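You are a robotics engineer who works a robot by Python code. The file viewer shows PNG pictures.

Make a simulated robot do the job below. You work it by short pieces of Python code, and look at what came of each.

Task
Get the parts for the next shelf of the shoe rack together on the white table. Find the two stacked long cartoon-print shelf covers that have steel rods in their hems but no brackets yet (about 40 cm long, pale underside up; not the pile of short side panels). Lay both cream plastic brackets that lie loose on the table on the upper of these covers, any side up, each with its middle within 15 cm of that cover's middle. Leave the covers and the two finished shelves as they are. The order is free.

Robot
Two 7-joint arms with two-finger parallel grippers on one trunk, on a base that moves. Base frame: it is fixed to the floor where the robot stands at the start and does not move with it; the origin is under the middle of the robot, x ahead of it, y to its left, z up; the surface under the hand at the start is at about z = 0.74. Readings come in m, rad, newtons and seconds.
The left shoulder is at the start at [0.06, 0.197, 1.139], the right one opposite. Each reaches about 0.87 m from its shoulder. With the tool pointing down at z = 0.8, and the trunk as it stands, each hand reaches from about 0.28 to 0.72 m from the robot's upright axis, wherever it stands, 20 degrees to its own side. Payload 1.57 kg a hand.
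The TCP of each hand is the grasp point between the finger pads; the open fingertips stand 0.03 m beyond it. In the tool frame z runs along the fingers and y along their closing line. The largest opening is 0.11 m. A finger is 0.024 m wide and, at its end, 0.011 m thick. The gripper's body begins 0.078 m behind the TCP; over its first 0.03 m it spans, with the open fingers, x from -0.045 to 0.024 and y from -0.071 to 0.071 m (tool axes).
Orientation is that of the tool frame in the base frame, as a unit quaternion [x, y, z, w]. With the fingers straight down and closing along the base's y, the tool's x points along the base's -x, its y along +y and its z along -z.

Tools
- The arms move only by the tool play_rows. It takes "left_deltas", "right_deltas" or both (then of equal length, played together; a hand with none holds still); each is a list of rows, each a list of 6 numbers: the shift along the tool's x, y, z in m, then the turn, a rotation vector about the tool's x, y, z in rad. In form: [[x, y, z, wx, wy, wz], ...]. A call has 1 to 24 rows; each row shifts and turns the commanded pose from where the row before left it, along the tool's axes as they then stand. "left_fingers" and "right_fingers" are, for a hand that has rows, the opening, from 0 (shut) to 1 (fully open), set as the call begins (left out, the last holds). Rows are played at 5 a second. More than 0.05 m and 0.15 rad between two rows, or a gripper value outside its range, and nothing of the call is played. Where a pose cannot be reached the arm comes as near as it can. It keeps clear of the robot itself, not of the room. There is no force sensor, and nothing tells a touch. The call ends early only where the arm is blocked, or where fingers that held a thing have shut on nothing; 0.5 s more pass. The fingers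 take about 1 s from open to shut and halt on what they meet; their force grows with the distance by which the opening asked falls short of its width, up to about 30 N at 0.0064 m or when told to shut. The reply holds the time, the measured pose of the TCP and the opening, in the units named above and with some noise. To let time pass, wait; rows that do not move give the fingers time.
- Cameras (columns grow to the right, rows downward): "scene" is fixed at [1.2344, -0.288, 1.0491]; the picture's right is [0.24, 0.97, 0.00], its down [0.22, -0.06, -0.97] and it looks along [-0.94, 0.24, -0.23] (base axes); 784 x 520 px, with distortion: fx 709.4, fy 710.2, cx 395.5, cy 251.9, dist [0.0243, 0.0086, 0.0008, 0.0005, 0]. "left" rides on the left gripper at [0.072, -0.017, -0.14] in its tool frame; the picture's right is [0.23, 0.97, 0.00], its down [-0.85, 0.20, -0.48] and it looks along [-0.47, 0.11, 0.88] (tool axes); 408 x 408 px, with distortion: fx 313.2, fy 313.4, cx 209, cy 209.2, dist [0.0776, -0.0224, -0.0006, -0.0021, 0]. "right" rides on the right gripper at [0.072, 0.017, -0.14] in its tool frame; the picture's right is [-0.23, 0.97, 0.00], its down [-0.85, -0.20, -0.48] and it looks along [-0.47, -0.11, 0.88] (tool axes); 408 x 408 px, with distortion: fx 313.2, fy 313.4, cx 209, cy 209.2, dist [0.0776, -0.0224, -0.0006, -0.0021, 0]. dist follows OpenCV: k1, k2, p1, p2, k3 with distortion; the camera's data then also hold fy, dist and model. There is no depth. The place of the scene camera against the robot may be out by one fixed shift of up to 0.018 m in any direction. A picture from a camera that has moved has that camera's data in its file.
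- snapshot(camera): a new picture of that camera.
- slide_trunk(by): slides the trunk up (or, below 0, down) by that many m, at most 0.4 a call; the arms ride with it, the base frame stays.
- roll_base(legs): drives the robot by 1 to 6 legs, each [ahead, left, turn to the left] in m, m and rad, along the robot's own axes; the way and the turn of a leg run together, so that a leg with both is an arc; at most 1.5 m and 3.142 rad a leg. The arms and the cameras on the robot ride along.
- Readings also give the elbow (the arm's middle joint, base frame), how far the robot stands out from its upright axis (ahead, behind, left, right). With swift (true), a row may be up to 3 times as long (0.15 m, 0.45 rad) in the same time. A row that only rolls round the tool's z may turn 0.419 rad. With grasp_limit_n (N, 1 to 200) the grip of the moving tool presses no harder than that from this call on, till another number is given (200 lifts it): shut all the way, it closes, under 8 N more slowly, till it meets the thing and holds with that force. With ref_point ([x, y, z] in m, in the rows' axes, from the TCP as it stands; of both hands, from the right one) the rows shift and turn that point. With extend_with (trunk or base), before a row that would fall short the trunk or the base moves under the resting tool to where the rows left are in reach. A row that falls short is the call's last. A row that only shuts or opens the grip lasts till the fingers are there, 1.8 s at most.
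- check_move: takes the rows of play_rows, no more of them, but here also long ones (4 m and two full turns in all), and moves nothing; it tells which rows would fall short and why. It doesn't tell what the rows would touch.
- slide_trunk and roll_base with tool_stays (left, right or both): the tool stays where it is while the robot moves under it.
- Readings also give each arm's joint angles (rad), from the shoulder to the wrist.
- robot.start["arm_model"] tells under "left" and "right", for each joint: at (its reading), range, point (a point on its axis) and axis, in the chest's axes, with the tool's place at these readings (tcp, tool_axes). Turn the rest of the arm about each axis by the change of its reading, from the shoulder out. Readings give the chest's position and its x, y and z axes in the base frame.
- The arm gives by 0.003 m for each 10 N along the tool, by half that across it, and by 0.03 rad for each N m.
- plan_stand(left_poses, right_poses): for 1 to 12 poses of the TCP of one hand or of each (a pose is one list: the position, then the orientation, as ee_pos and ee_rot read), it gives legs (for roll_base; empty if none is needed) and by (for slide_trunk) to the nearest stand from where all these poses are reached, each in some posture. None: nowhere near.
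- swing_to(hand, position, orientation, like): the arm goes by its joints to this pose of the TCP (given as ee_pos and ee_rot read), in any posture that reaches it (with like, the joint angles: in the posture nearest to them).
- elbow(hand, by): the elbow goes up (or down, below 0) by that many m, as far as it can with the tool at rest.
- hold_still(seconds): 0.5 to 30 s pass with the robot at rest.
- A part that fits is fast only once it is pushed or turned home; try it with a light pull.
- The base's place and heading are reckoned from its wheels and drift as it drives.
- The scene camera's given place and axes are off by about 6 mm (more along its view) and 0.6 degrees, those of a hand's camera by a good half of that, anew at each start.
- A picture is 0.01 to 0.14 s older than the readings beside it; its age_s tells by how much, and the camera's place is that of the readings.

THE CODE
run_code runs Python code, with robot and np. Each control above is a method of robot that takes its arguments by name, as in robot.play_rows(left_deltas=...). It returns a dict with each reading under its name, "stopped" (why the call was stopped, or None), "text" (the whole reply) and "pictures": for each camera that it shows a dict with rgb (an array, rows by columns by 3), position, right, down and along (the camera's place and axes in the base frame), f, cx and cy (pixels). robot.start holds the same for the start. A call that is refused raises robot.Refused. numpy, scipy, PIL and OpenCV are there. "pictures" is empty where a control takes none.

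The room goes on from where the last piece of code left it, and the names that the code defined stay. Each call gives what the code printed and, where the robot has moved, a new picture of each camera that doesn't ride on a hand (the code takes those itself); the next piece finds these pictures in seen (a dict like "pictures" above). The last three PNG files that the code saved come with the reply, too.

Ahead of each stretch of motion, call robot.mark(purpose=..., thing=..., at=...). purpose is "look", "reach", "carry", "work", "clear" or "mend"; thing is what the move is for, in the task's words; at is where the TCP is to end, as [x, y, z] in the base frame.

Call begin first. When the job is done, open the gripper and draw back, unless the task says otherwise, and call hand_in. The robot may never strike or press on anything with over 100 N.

Request:
begin()

```text
The code runs in /workdir/runs/start0.
t: 0.0
left_ee_pos: [0.559, 0.1097, 1.0607]
left_ee_rot: [0.0, 1.0, 0.0, -0.001]
left_opening: 0.1102
left_joint angles: [-0.164, 0.586, 0.014, 1.339, -0.009, 1.215, 0.178]
left_elbow: [0.2581, 0.163, 1.3797]
right_ee_pos: [0.364, -0.2655, 1.0345]
right_ee_rot: [0.0, 1.0, 0.002, -0.001]
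right_opening: 0.1101
right_joint angles: [0.208, 0.038, -0.01, 2.218, 0.002, 0.883, -0.22]
right_elbow: [0.105, -0.2081, 1.4489]
trunk travel left (down, up): [-0.634, 0.356]
robot x, y, heading: [-0.0005, 0.0022, 0.005]
stands out: [0.604, 0.289, 0.274, 0.336]
chest position: [0.0018, -0.0007, 1.138]
chest axes: [[1.0, 0.0, -0.0021], [0.0, 1.0, 0.0005], [0.0021, -0.0005, 1.0]]
at 0 s; pictures: scene
```

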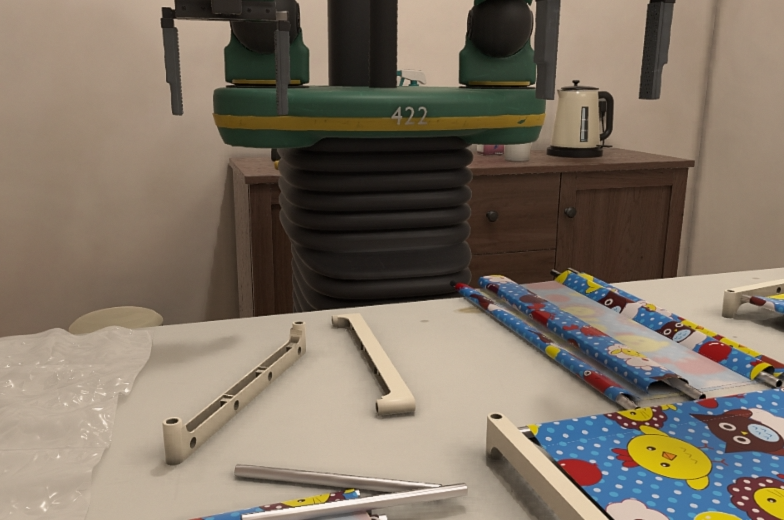

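```python
from PIL import Image
import cv2
print(robot.start.keys())
print(robot.start['arm_model'])
def save(p,name,scale=1):
    im=Image.fromarray(np.asarray(p['rgb']).astype(np.uint8))
    if scale!=1: im=im.resize((int(im.width*scale),int(im.height*scale)),Image.LANCZOS)
    im.save(name)
P={}
for c in ['scene','left','right']:
    r=robot.snapshot(camera=c)
    P[c]=r['pictures'][c]
    print({k:v for k,v in P[c].items() if k!='rgb'})
    save(P[c],c+'0.png',2)
print(r['text'])
```

```text
dict_keys(['stopped', 'text', 't', 'left_ee_pos', 'left_ee_rot', 'left_opening', 'left_joint angles', 'left_elbow', 'right_ee_pos', 'right_ee_rot', 'right_opening', 'right_joint angles', 'right_elbow', 'trunk travel left (down, up)', 'robot x, y, heading', 'stands out', 'chest position', 'chest axes', 'pictures', 'arm_model'])
{'left': {'at': [-0.16336, 0.58591, 0.01379, 1.33937, -0.0082, 1.21545, 0.1775], 'range': [[-2.25147, 2.25147], [-0.31416, 2.70526], [-2.56563, 2.56563], [0.03491, 2.56563], [-2.86234, 2.86234], [-2.00713, 2.00713], [-3.00197, 3.00197]], 'point': [[0.0579, 0.1977, -0.099], [0.0576, 0.1978, 0.001], [0.1083, 0.1894, 0.0787], [0.2557, 0.1647, 0.2406], [0.3593, 0.1464, 0.2398], [0.5536, 0.1115, 0.1672], [0.5539, 0.1115, 0.0972]], 'axis': [[-0.0021, 0.0005, 1.0], [0.1626, 0.9867, -0.0002], [-0.5438, 0.0895, -0.8344], [0.1738, 0.9847, -0.0077], [-0.9239, 0.1658, 0.3449], [0.1767, 0.9843, 0.0001], [-0.0031, 0.0005, 1.0]], 'slides': [False, False, False, False, False, False, False], 'tcp': [0.5544, 0.1114, -0.0758], 'tool_axes': [[-1.0, 0.0, -0.0031], [0.0, 1.0, -0.0005], [0.0031, -0.0005, -1.0]]}, 'right': {'at': [0.20735, 0.0384, -0.01117, 2.21866, 0.00157, 0.88349, -0.21956], 'range': [[-2.25147, 2.25147], [-0.31416, 2.70526], [-2.56563, 2.56563], [0.03491, 2.56563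], [-2.86234, 2.86234], [-2.00713, 2.00713], [-3.00197, 3.00197]], 'point': [[0.0579, -0.1967, -0.0988], [0.0576, -0.1966, 0.0012], [0.061, -0.1973, 0.0943], [0.1033, -0.2066, 0.3103], [0.2001, -0.2281, 0.2752], [0.3592, -0.2635, 0.1422], [0.3595, -0.2635, 0.0722]], 'axis': [[0.0021, -0.0005, -1.0], [0.2059, 0.9786, -0.0001], [0.0356, -0.0074, 0.9993], [0.2168, 0.9762, -0.0005], [0.7564, -0.1683, -0.6321], [0.2177, 0.976, 0.0007], [0.0032, 0.0, -1.0]], 'slides': [False, False, False, False, False, False, False], 'tcp': [0.36, -0.2635, -0.1008], 'tool_axes': [[-1.0, 0.0, -0.0032], [0.0, 1.0, 0.0], [0.0032, 0.0, -1.0]]}}
{'position': array([ 1.2344, -0.288 ,  1.0491]), 'right': array([0.2442, 0.9697, 0.    ]), 'down': array([ 0.2222, -0.0559, -0.9734]), 'along': array([-0.9439,  0.2377, -0.2291]), 'f': 709.4, 'cx': 395.5, 'cy': 251.9, 'fy': 710.2, 'dist': array([0.0243, 0.0086, 0.0008, 0.0005, 0.    ]), 'model': 'radial', 'age_s': 0.021}
{'position': array([0.487 , 0.0939, 1.2003]), 'right': array([-2.264e-01,  9.740e-01,  7.000e-04]), 'down': array([0.8554, 0.1985, 0.4783]), 'along': array([ 0.4658,  0.109 , -0.8782]), 'f': 313.2, 'cx': 209.0, 'cy': 209.2, 'fy': 313.4, 'dist': array([ 0.0776, -0.0224, -0.0006, -0.0021,  0.    ]), 'model': 'radial', 'age_s': 0.038}
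{'position': array([ 0.2927, -0.248 ,  1.1765]), 'right': array([2.276e-01, 9.738e-01, 9.000e-04]), 'down': array([ 0.8561, -0.2004,  0.4763]), 'along': array([ 0.464 , -0.1077, -0.8792]), 'f': 313.2, 'cx': 209.0, 'cy': 209.2, 'fy': 313.4, 'dist': array([ 0.0776, -0.0224, -0.0006, -0.0021,  0.    ]), 'model': 'radial', 'age_s': 0.037}
taken
at 0 s; pictures: scene0.png, left0.png, right0.png
```

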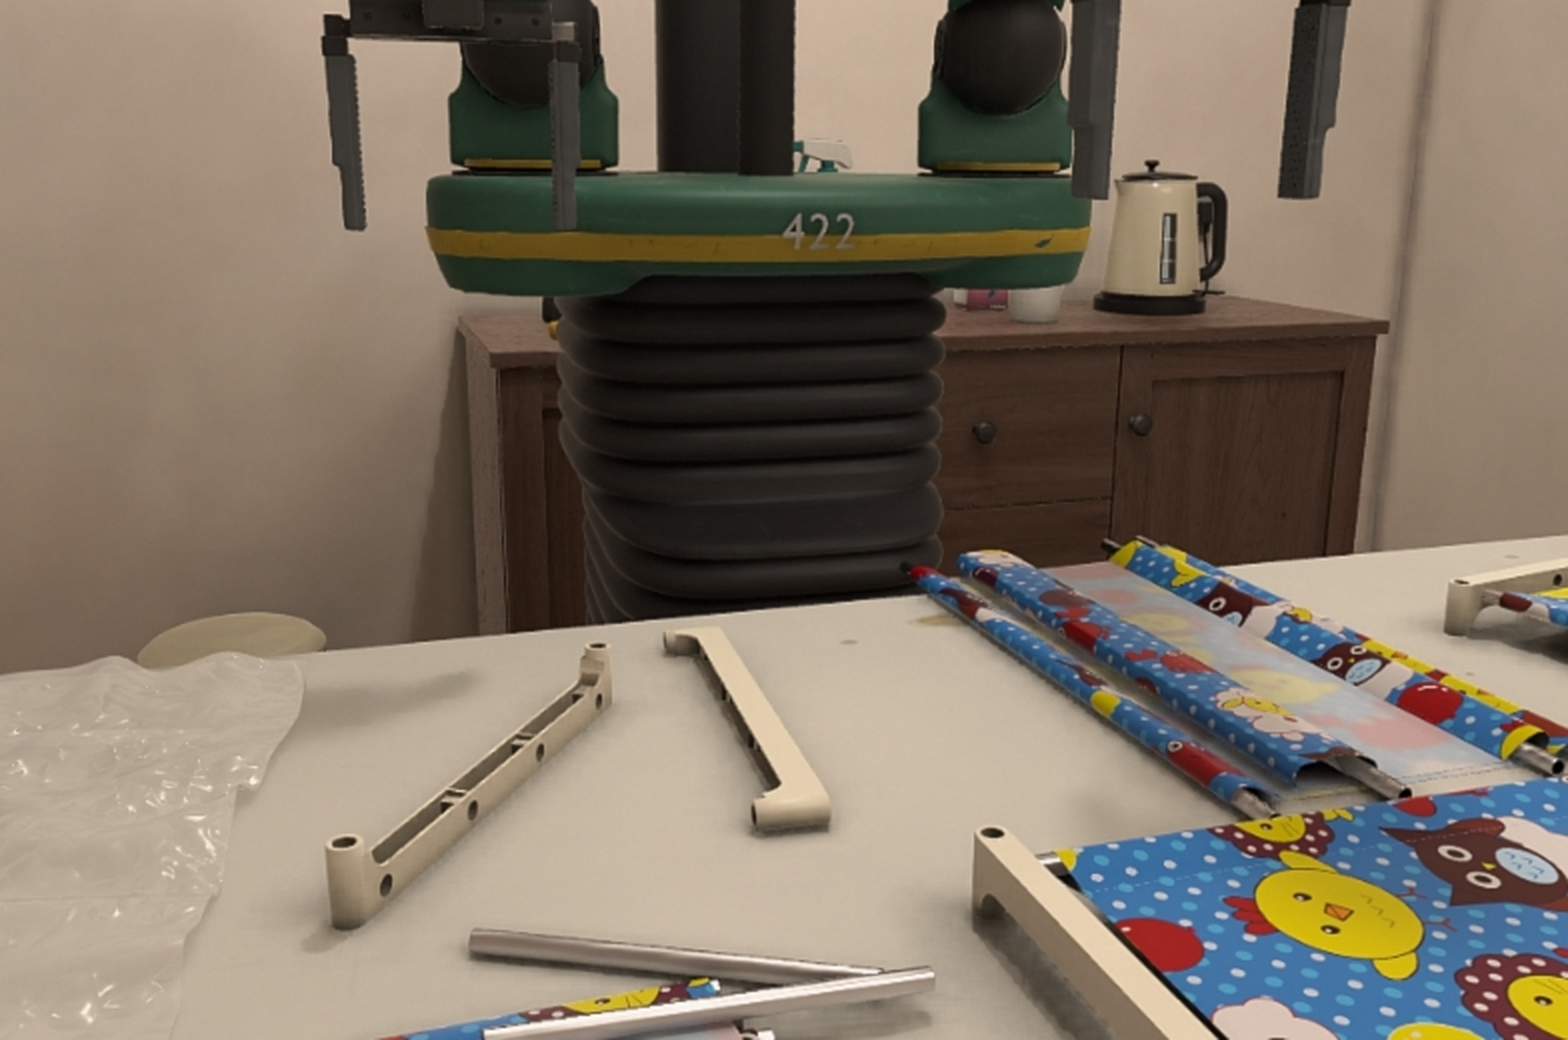

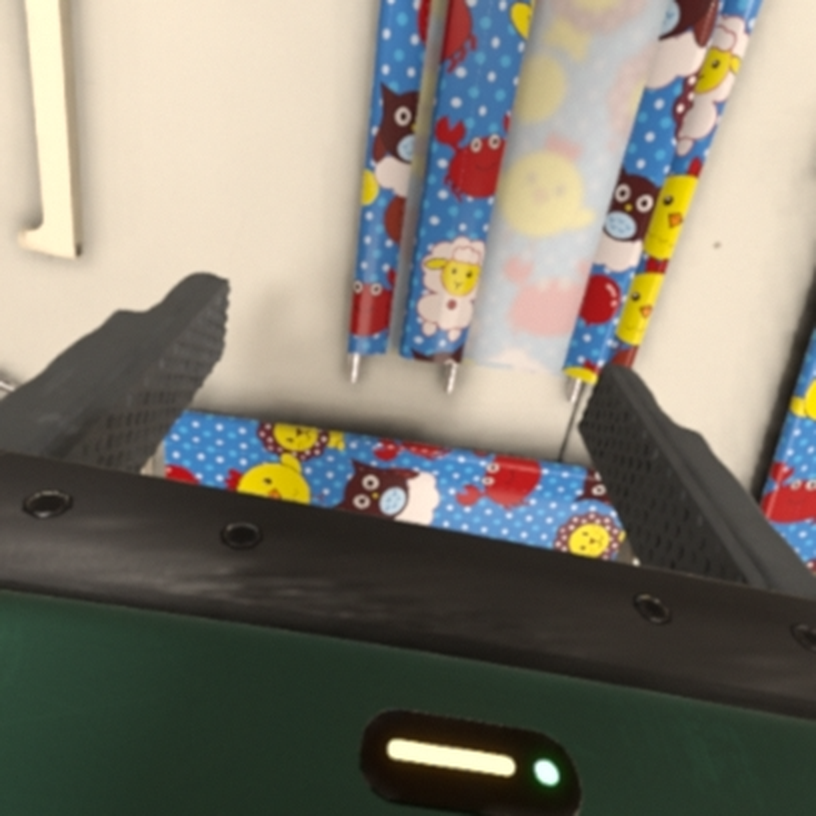

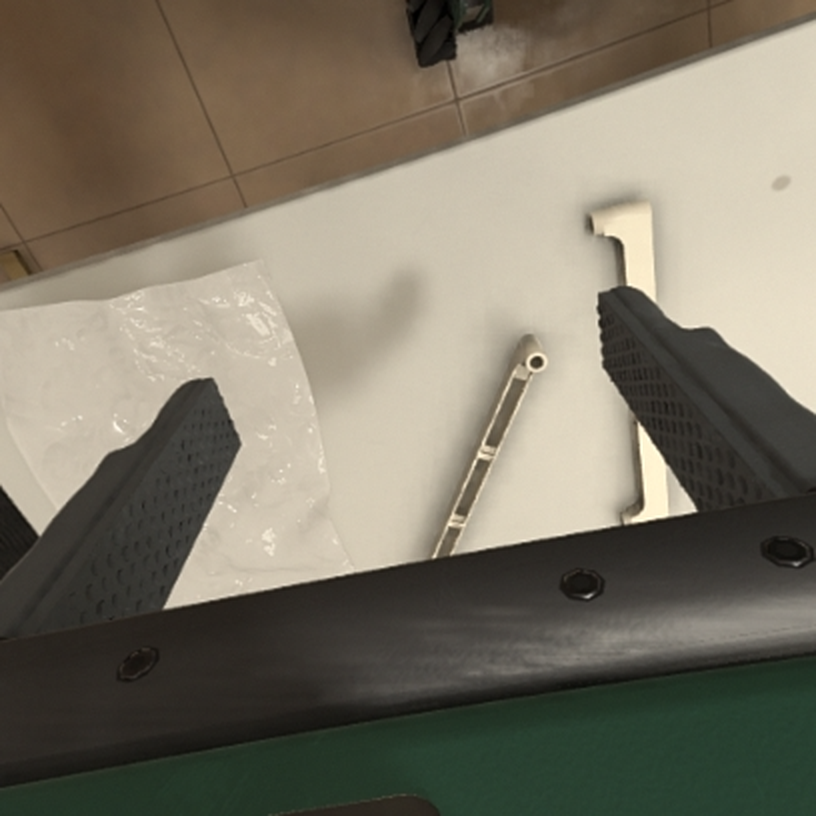

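```python
from scipy.spatial.transform import Rotation as Rot
def K(p): return np.array([[p['f'],0,p['cx']],[0,p.get('fy',p['f']),p['cy']],[0,0,1.]])
def RM(p): return np.array([p['right'],p['down'],p['along']]).T
def ray(p,uv):
    x=cv2.undistortPoints(np.array([[uv]],float),K(p),np.array(p['dist'],float))[0,0]
    d=RM(p)@np.array([x[0],x[1],1.]); return np.array(p['position']),d/np.linalg.norm(d)
def onz(p,uv,z=0.74):
    o,d=ray(p,uv); return o+d*(z-o[2])/d[2]
def proj(p,X):
    X=np.atleast_2d(np.array(X,float)); c=(X-p['position'])@RM(p)
    return cv2.projectPoints(c,np.zeros(3),np.zeros(3),K(p),np.array(p['dist'],float))[0][:,0]
def tri(*obs):
    A=np.zeros((3,3));b=np.zeros(3);rs=[]
    for p,uv in obs:
        o,d=ray(p,uv);M=np.eye(3)-np.outer(d,d);A+=M;b+=M@o;rs.append((o,M))
    X=np.linalg.solve(A,b); return X,[float(np.linalg.norm(M@(X-o))) for o,M in rs]
def crop(p,box,name,s=6):
    im=Image.fromarray(np.asarray(p['rgb']).astype(np.uint8)).crop(box)
    im=im.resize((im.width*s,im.height*s),Image.BICUBIC); im.save(name)
np.set_printoptions(precision=4,suppress=True)
crop(P['scene'],(150,300,430,480),'a.png',5)
crop(P['scene'],(440,250,784,430),'b.png',4)
crop(P['right'],(200,80,360,300),'c.png',5)
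```

```text
at 0 s; pictures: a.png, b.png, c.png
```

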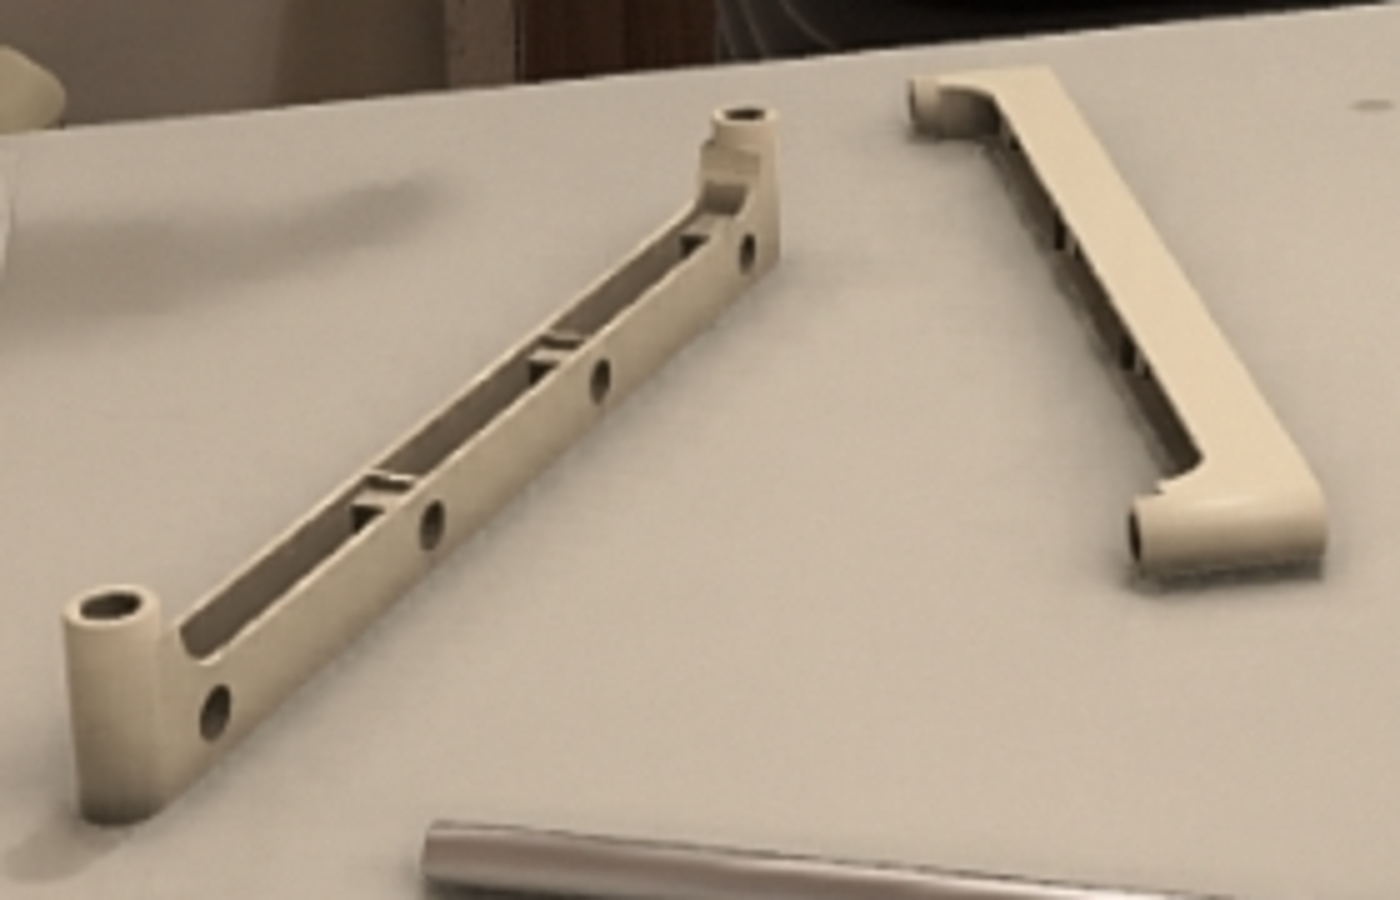

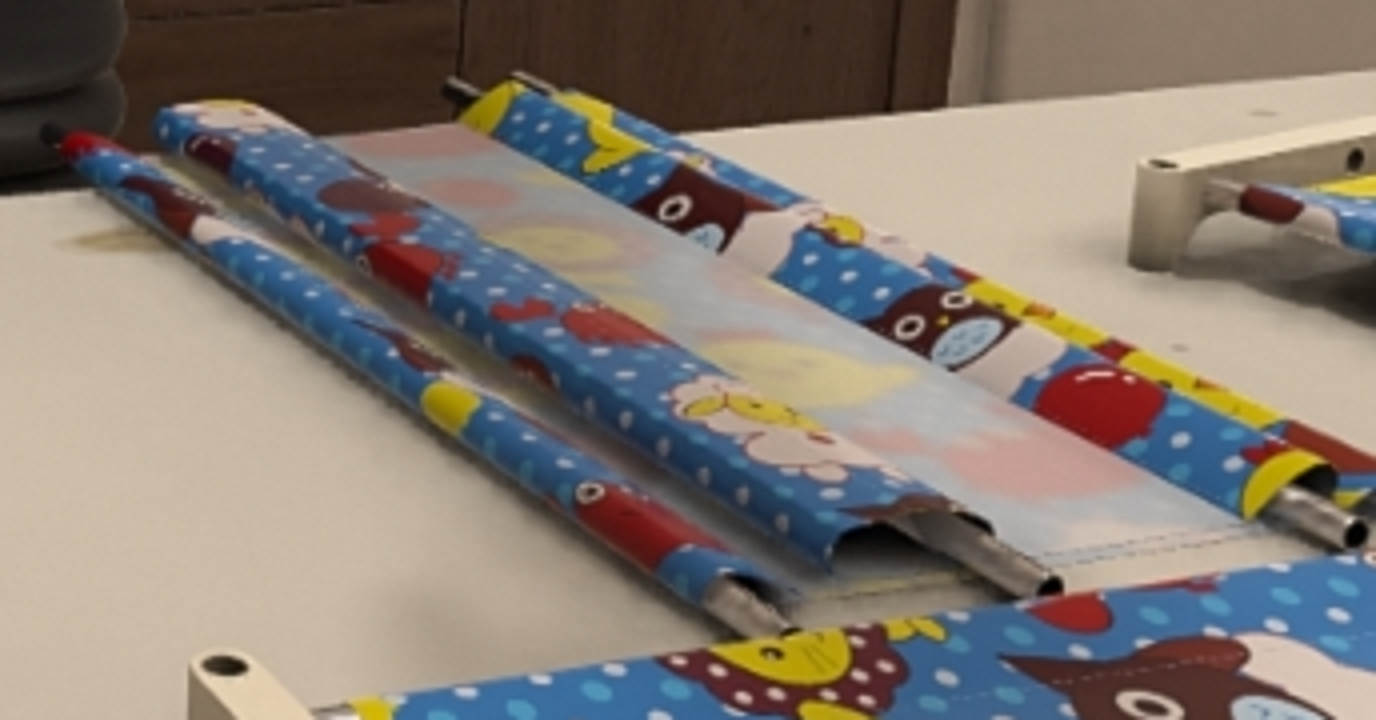

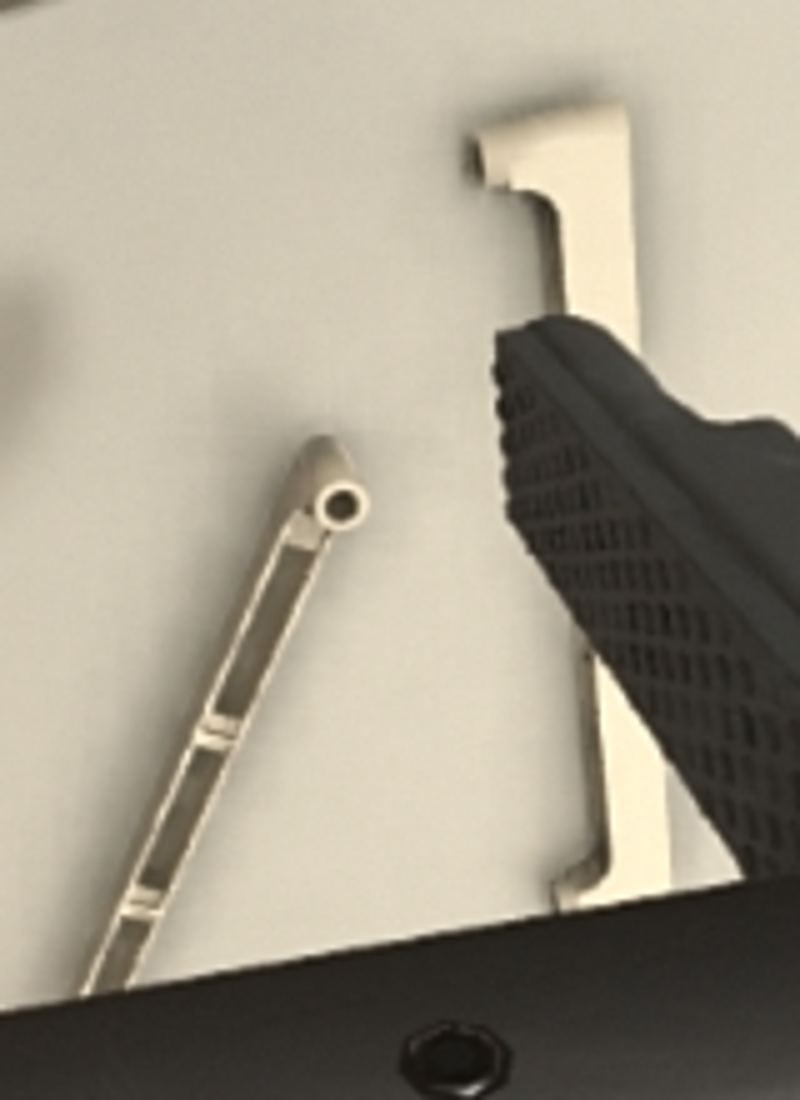

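```python
S,L,R=P['scene'],P['left'],P['right']
a=lambda x,y:(150+(x+.5)/5-.5,300+(y+.5)/5-.5)
b=lambda x,y:(440+(x+.5)/4-.5,250+(y+.5)/4-.5)
c=lambda x,y:(200+(x+.5)/5-.5,80+(y+.5)/5-.5)
h=lambda x,y:((x+.5)/2-.5,(y+.5)/2-.5)
print('A near post top',tri((S,a(745,113)),(R,c(342,503))))
print('A rib1',tri((S,a(556,345)),(R,c(218,735))))
print('A rib2',tri((S,a(385,487)),(R,c(143,906))))
print('B near corner',tri((S,a(1048,68)),(R,c(626,105))))
print('B near hole',tri((S,a(914,101)),(R,c(474,160))))
print('stain',tri((S,a(1374,105)),(R,h(781,183))))
print('B far',tri((S,a(1325,520)),(L,h(77,255))))
print('rod end',tri((S,b(1050,585)),(L,h(451,392))), tri((S,b(1354,533)),(L,h(575,401))))
print('spot',tri((S,b(1180,347)),(L,h(717,245))))
print('owl',tri((S,h(1487,868)),(L,h(375,493))))
for z in (0.74,0.745):
  print(z,'A far base',onz(S,a(118,808),z),'A near base',onz(S,a(752,262),z),onz(R,c(320,455),z))
  print('B',onz(S,a(1322,575),z),onz(S,a(1140,580),z))
crop(L,(0,0,160,160),'a.png',5)
crop(L,(160,0,408,240),'b.png',5)
```

```text
A near post top (array([ 0.4721, -0.2085,  0.7895]), [0.00014477306154997953, 0.00014477306154996942])
A rib1 (array([ 0.5486, -0.2549,  0.7696]), [0.000949820366585585, 0.0009498203665856711])
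A rib2 (array([ 0.6075, -0.2899,  0.769 ]), [0.0007110259244783021, 0.000711025924478282])
B near corner (array([ 0.3929, -0.1239,  0.7679]), [0.00042363863332464956, 0.00042363863332459996])
B near hole (array([ 0.3983, -0.1597,  0.7637]), [0.0010612832312272757, 0.0010612832312272592])
stain (array([ 0.4046, -0.0414,  0.7549]), [0.0005861723731438634, 0.000586172373143797])
B far (array([ 0.6478, -0.1153,  0.7582]), [0.0067442874808294586, 0.006744287480829355])
rod end (array([0.6882, 0.1622, 0.7576]), [0.006972514684194758, 0.006972514684194726]) (array([0.6744, 0.26  , 0.7561]), [0.006671111337485981, 0.006671111337485903])
spot (array([0.5408, 0.3158, 0.7528]), [0.004963853483285733, 0.004963853483285595])
owl (array([0.7863, 0.1233, 0.7723]), [0.005400269332473197, 0.00540026933247314])
0.74 A far base [ 0.6606 -0.3368  0.74  ] A near base [ 0.4362 -0.2041  0.74  ] [ 0.4782 -0.2078  0.74  ]
B [ 0.6276 -0.1168  0.74  ] [ 0.6211 -0.1513  0.74  ]
0.745 A far base [ 0.6699 -0.336   0.745 ] A near base [ 0.4491 -0.2054  0.745 ] [ 0.4761 -0.2083  0.745 ]
B [ 0.6374 -0.1196  0.745 ] [ 0.631  -0.1535  0.745 ]
at 0 s; pictures: a.png, b.png
```

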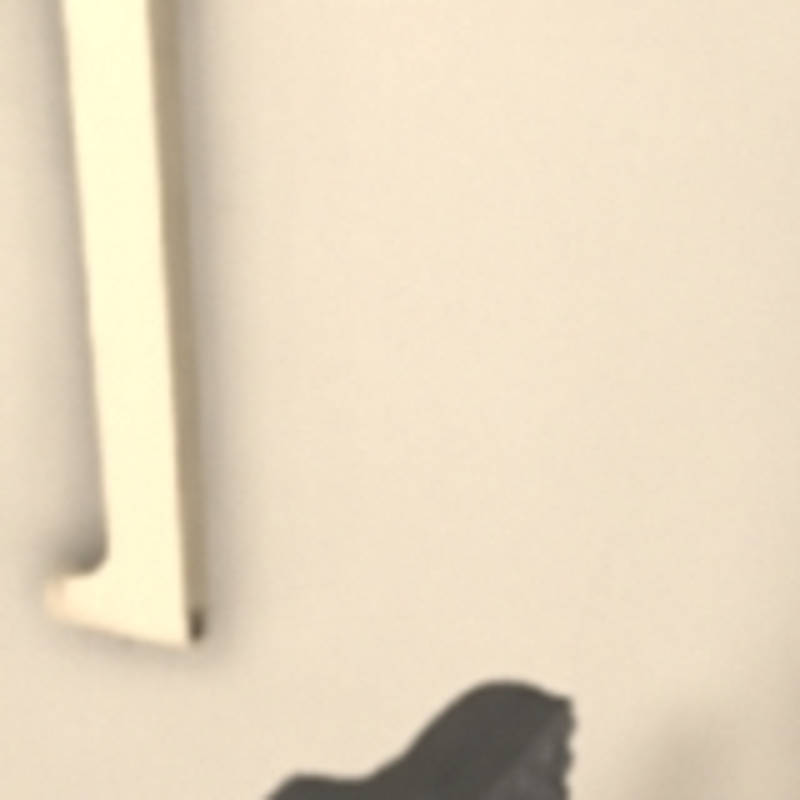

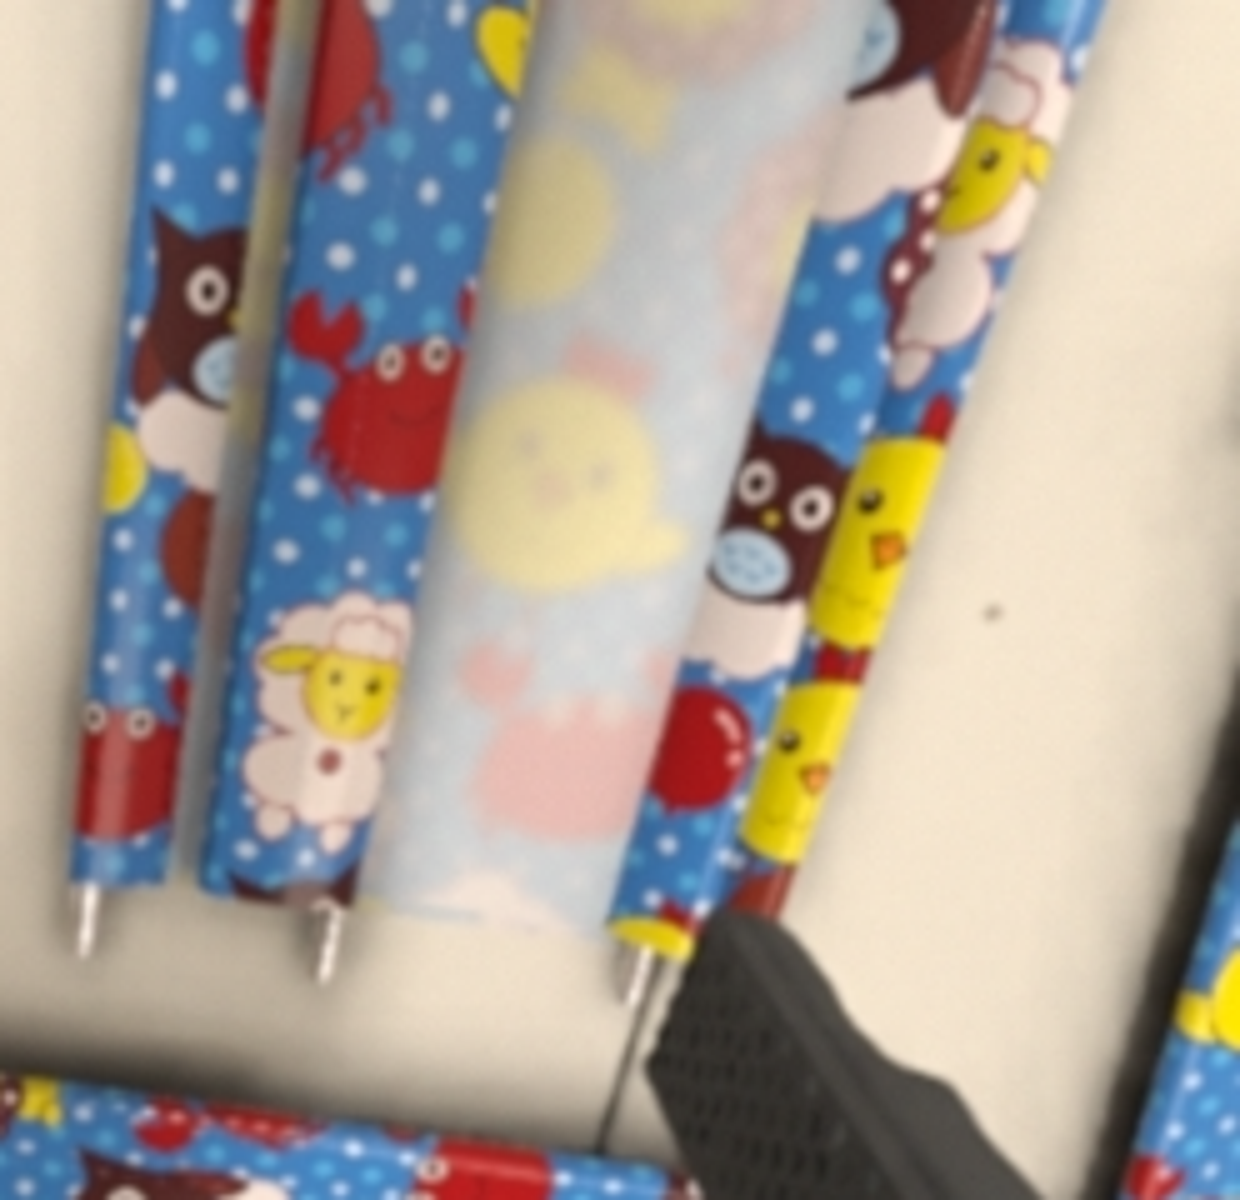

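```python
st=robot.start
def tips(pos,rot,op):
    Rm=Rot.from_quat(rot).as_matrix(); out=[]
    for s in(-1,1):
        for x in(-.012,.012):
            for t in (0,.011):
                out.append(np.array(pos)+Rm@np.array([x,s*(op/2+t),.03]))
    return np.array(out)
def overlay(p,box,name,s,pts,lines=()):
    im=Image.fromarray(np.asarray(p['rgb']).astype(np.uint8)).crop(box)
    im=np.array(im.resize((im.width*s,im.height*s),Image.BICUBIC))
    f=lambda uv:(int(round((uv[0]-box[0]+.5)*s-.5)),int(round((uv[1]-box[1]+.5)*s-.5)))
    if len(pts):
      for uv in proj(p,pts): cv2.circle(im,f(uv),3,(255,0,0),-1)
    for l in lines:
        q=proj(p,l)
        for i in range(len(q)-1): cv2.line(im,f(q[i]),f(q[i+1]),(0,255,0),1)
    Image.fromarray(im).save(name)
tl=tips(st['left_ee_pos'],st['left_ee_rot'],.11);tr=tips(st['right_ee_pos'],st['right_ee_rot'],.11)
overlay(S,(520,50,680,120),'a.png',8,tl)
overlay(S,(150,60,310,130),'b.png',8,tr)
overlay(R,(0,100,408,300),'c.png',4,tr)
print(proj(S,tl),proj(S,tr))
```

```text
[[565.6465 103.3105]
 [555.5474 103.4035]
 [554.6962 102.7034]
 [544.8761 102.79  ]
 [663.0583 102.3382]
 [672.4627 102.2367]
 [649.5015 101.7969]
 [658.6618 101.7022]] [[184.6751 124.7196]
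 [174.5923 124.8666]
 [185.4017 123.5845]
 [175.5956 123.7238]
 [281.7844 123.2407]
 [291.145  123.0924]
 [279.94   122.1809]
 [289.0615 122.04  ]]
at 0 s; pictures: a.png, b.png, c.png
```

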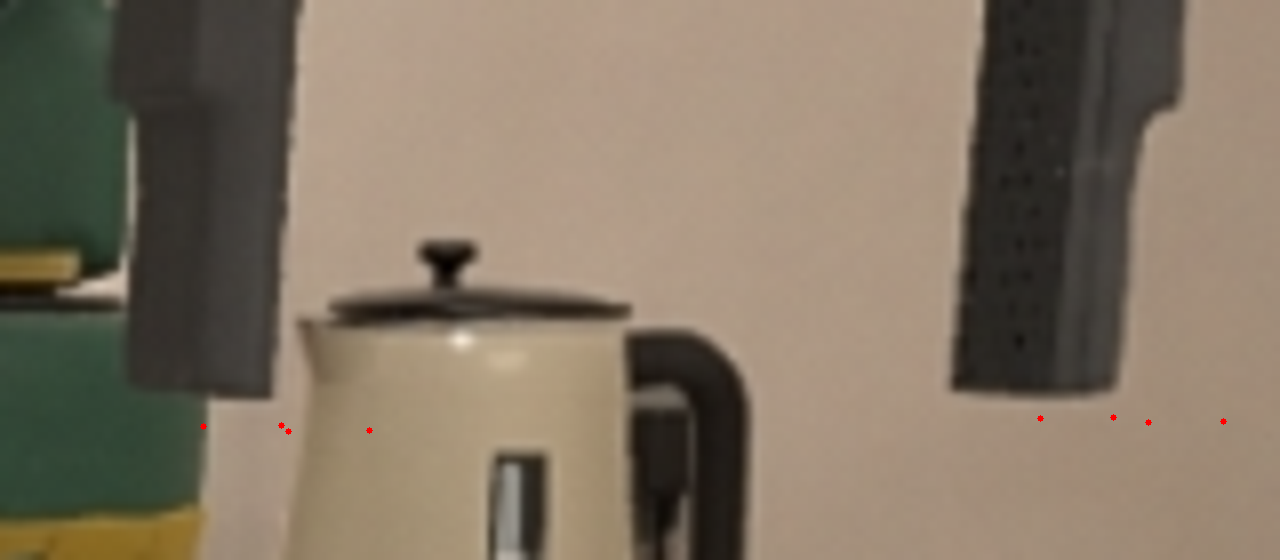

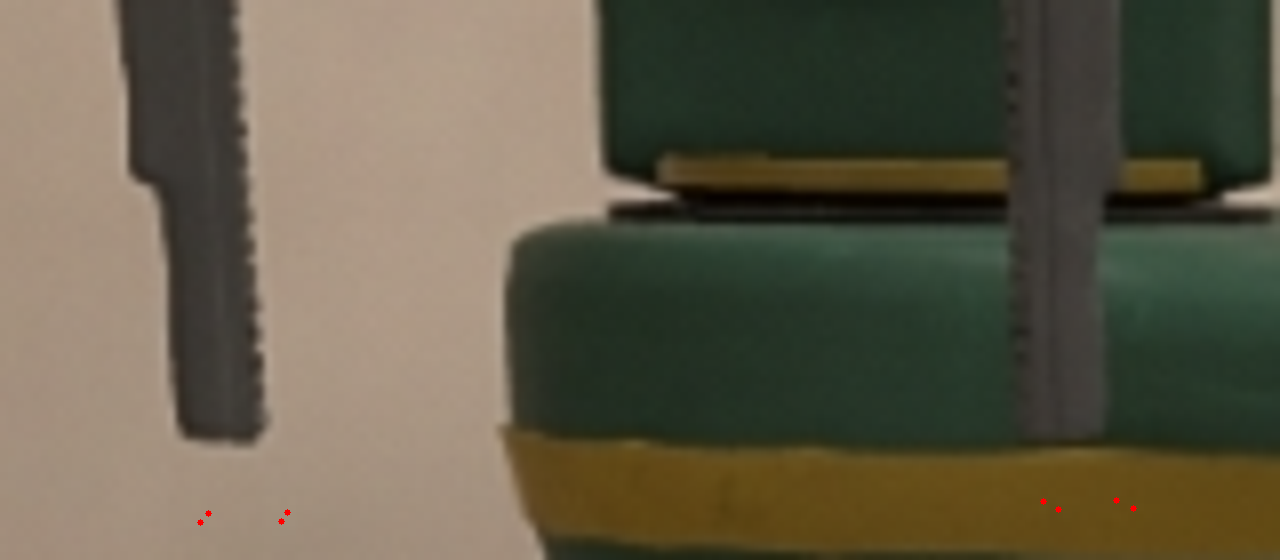

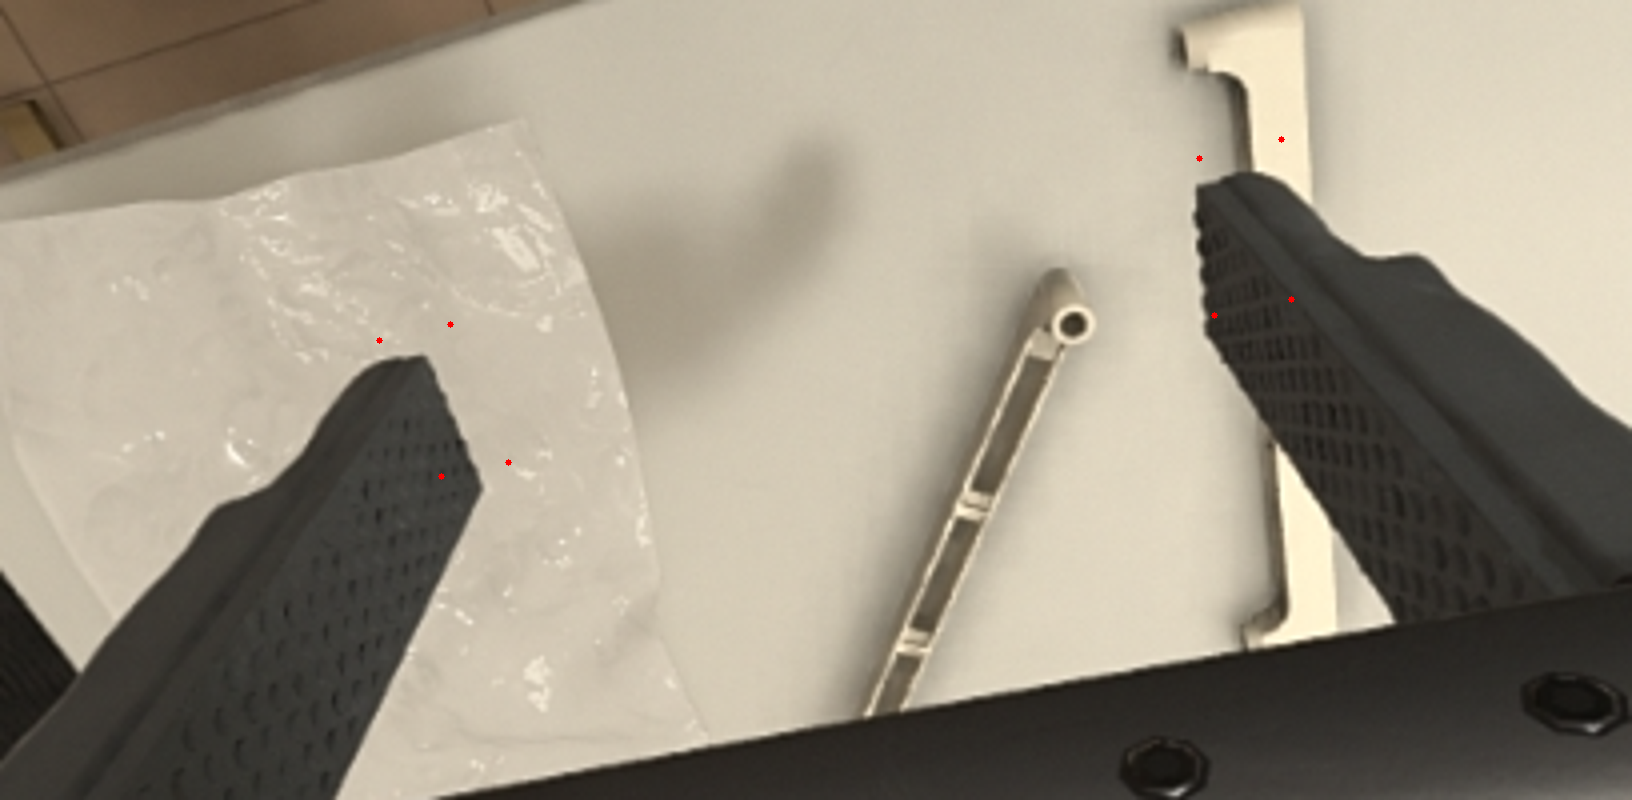

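```python
def snap(cam,n=4):
    rs=[robot.snapshot(camera=cam) for _ in range(n)]
    ps=[r['pictures'][cam] for r in rs]
    p=dict(ps[0]); p['rgb']=np.mean([q['rgb'] for q in ps],0)
    for k in('position','right','down','along'): p[k]=np.mean([q[k] for q in ps],0)
    p['sd']=np.std([q['position'] for q in ps],0)
    p['keys']=list(rs[0].keys())
    return p
S0=snap('scene');L0=snap('left',6);R0=snap('right',6)
for p in (S0,L0,R0): print({k:v for k,v in p.items() if k!='rgb'})
overlay(L0,(0,100,408,300),'c.png',4,tl)
crop(S0,(560,300,784,470),'a.png',7)
crop(L0,(80,60,380,290),'b.png',5)
```

```text
{'position': array([ 1.2344, -0.288 ,  1.0491]), 'right': array([0.2442, 0.9697, 0.    ]), 'down': array([ 0.2222, -0.0559, -0.9734]), 'along': array([-0.9439,  0.2377, -0.2291]), 'f': 709.4, 'cx': 395.5, 'cy': 251.9, 'fy': 710.2, 'dist': array([0.0243, 0.0086, 0.0008, 0.0005, 0.    ]), 'model': 'radial', 'age_s': 0.021, 'sd': array([0., 0., 0.]), 'keys': ['stopped', 'text', 'taken', 'pictures']}
{'position': array([0.487 , 0.0939, 1.2003]), 'right': array([-0.2264,  0.974 ,  0.0007]), 'down': array([0.8554, 0.1985, 0.4783]), 'along': array([ 0.4658,  0.109 , -0.8782]), 'f': 313.2, 'cx': 209.0, 'cy': 209.2, 'fy': 313.4, 'dist': array([ 0.0776, -0.0224, -0.0006, -0.0021,  0.    ]), 'model': 'radial', 'age_s': 0.038, 'sd': array([0., 0., 0.]), 'keys': ['stopped', 'text', 'taken', 'pictures']}
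{'position': array([ 0.2927, -0.248 ,  1.1765]), 'right': array([0.2276, 0.9738, 0.0009]), 'down': array([ 0.8561, -0.2004,  0.4763]), 'along': array([ 0.464 , -0.1077, -0.8792]), 'f': 313.2, 'cx': 209.0, 'cy': 209.2, 'fy': 313.4, 'dist': array([ 0.0776, -0.0224, -0.0006, -0.0021,  0.    ]), 'model': 'radial', 'age_s': 0.037, 'sd': array([0., 0., 0.]), 'keys': ['stopped', 'text', 'taken', 'pictures']}
at 0 s; pictures: c.png, a.png, b.png
```

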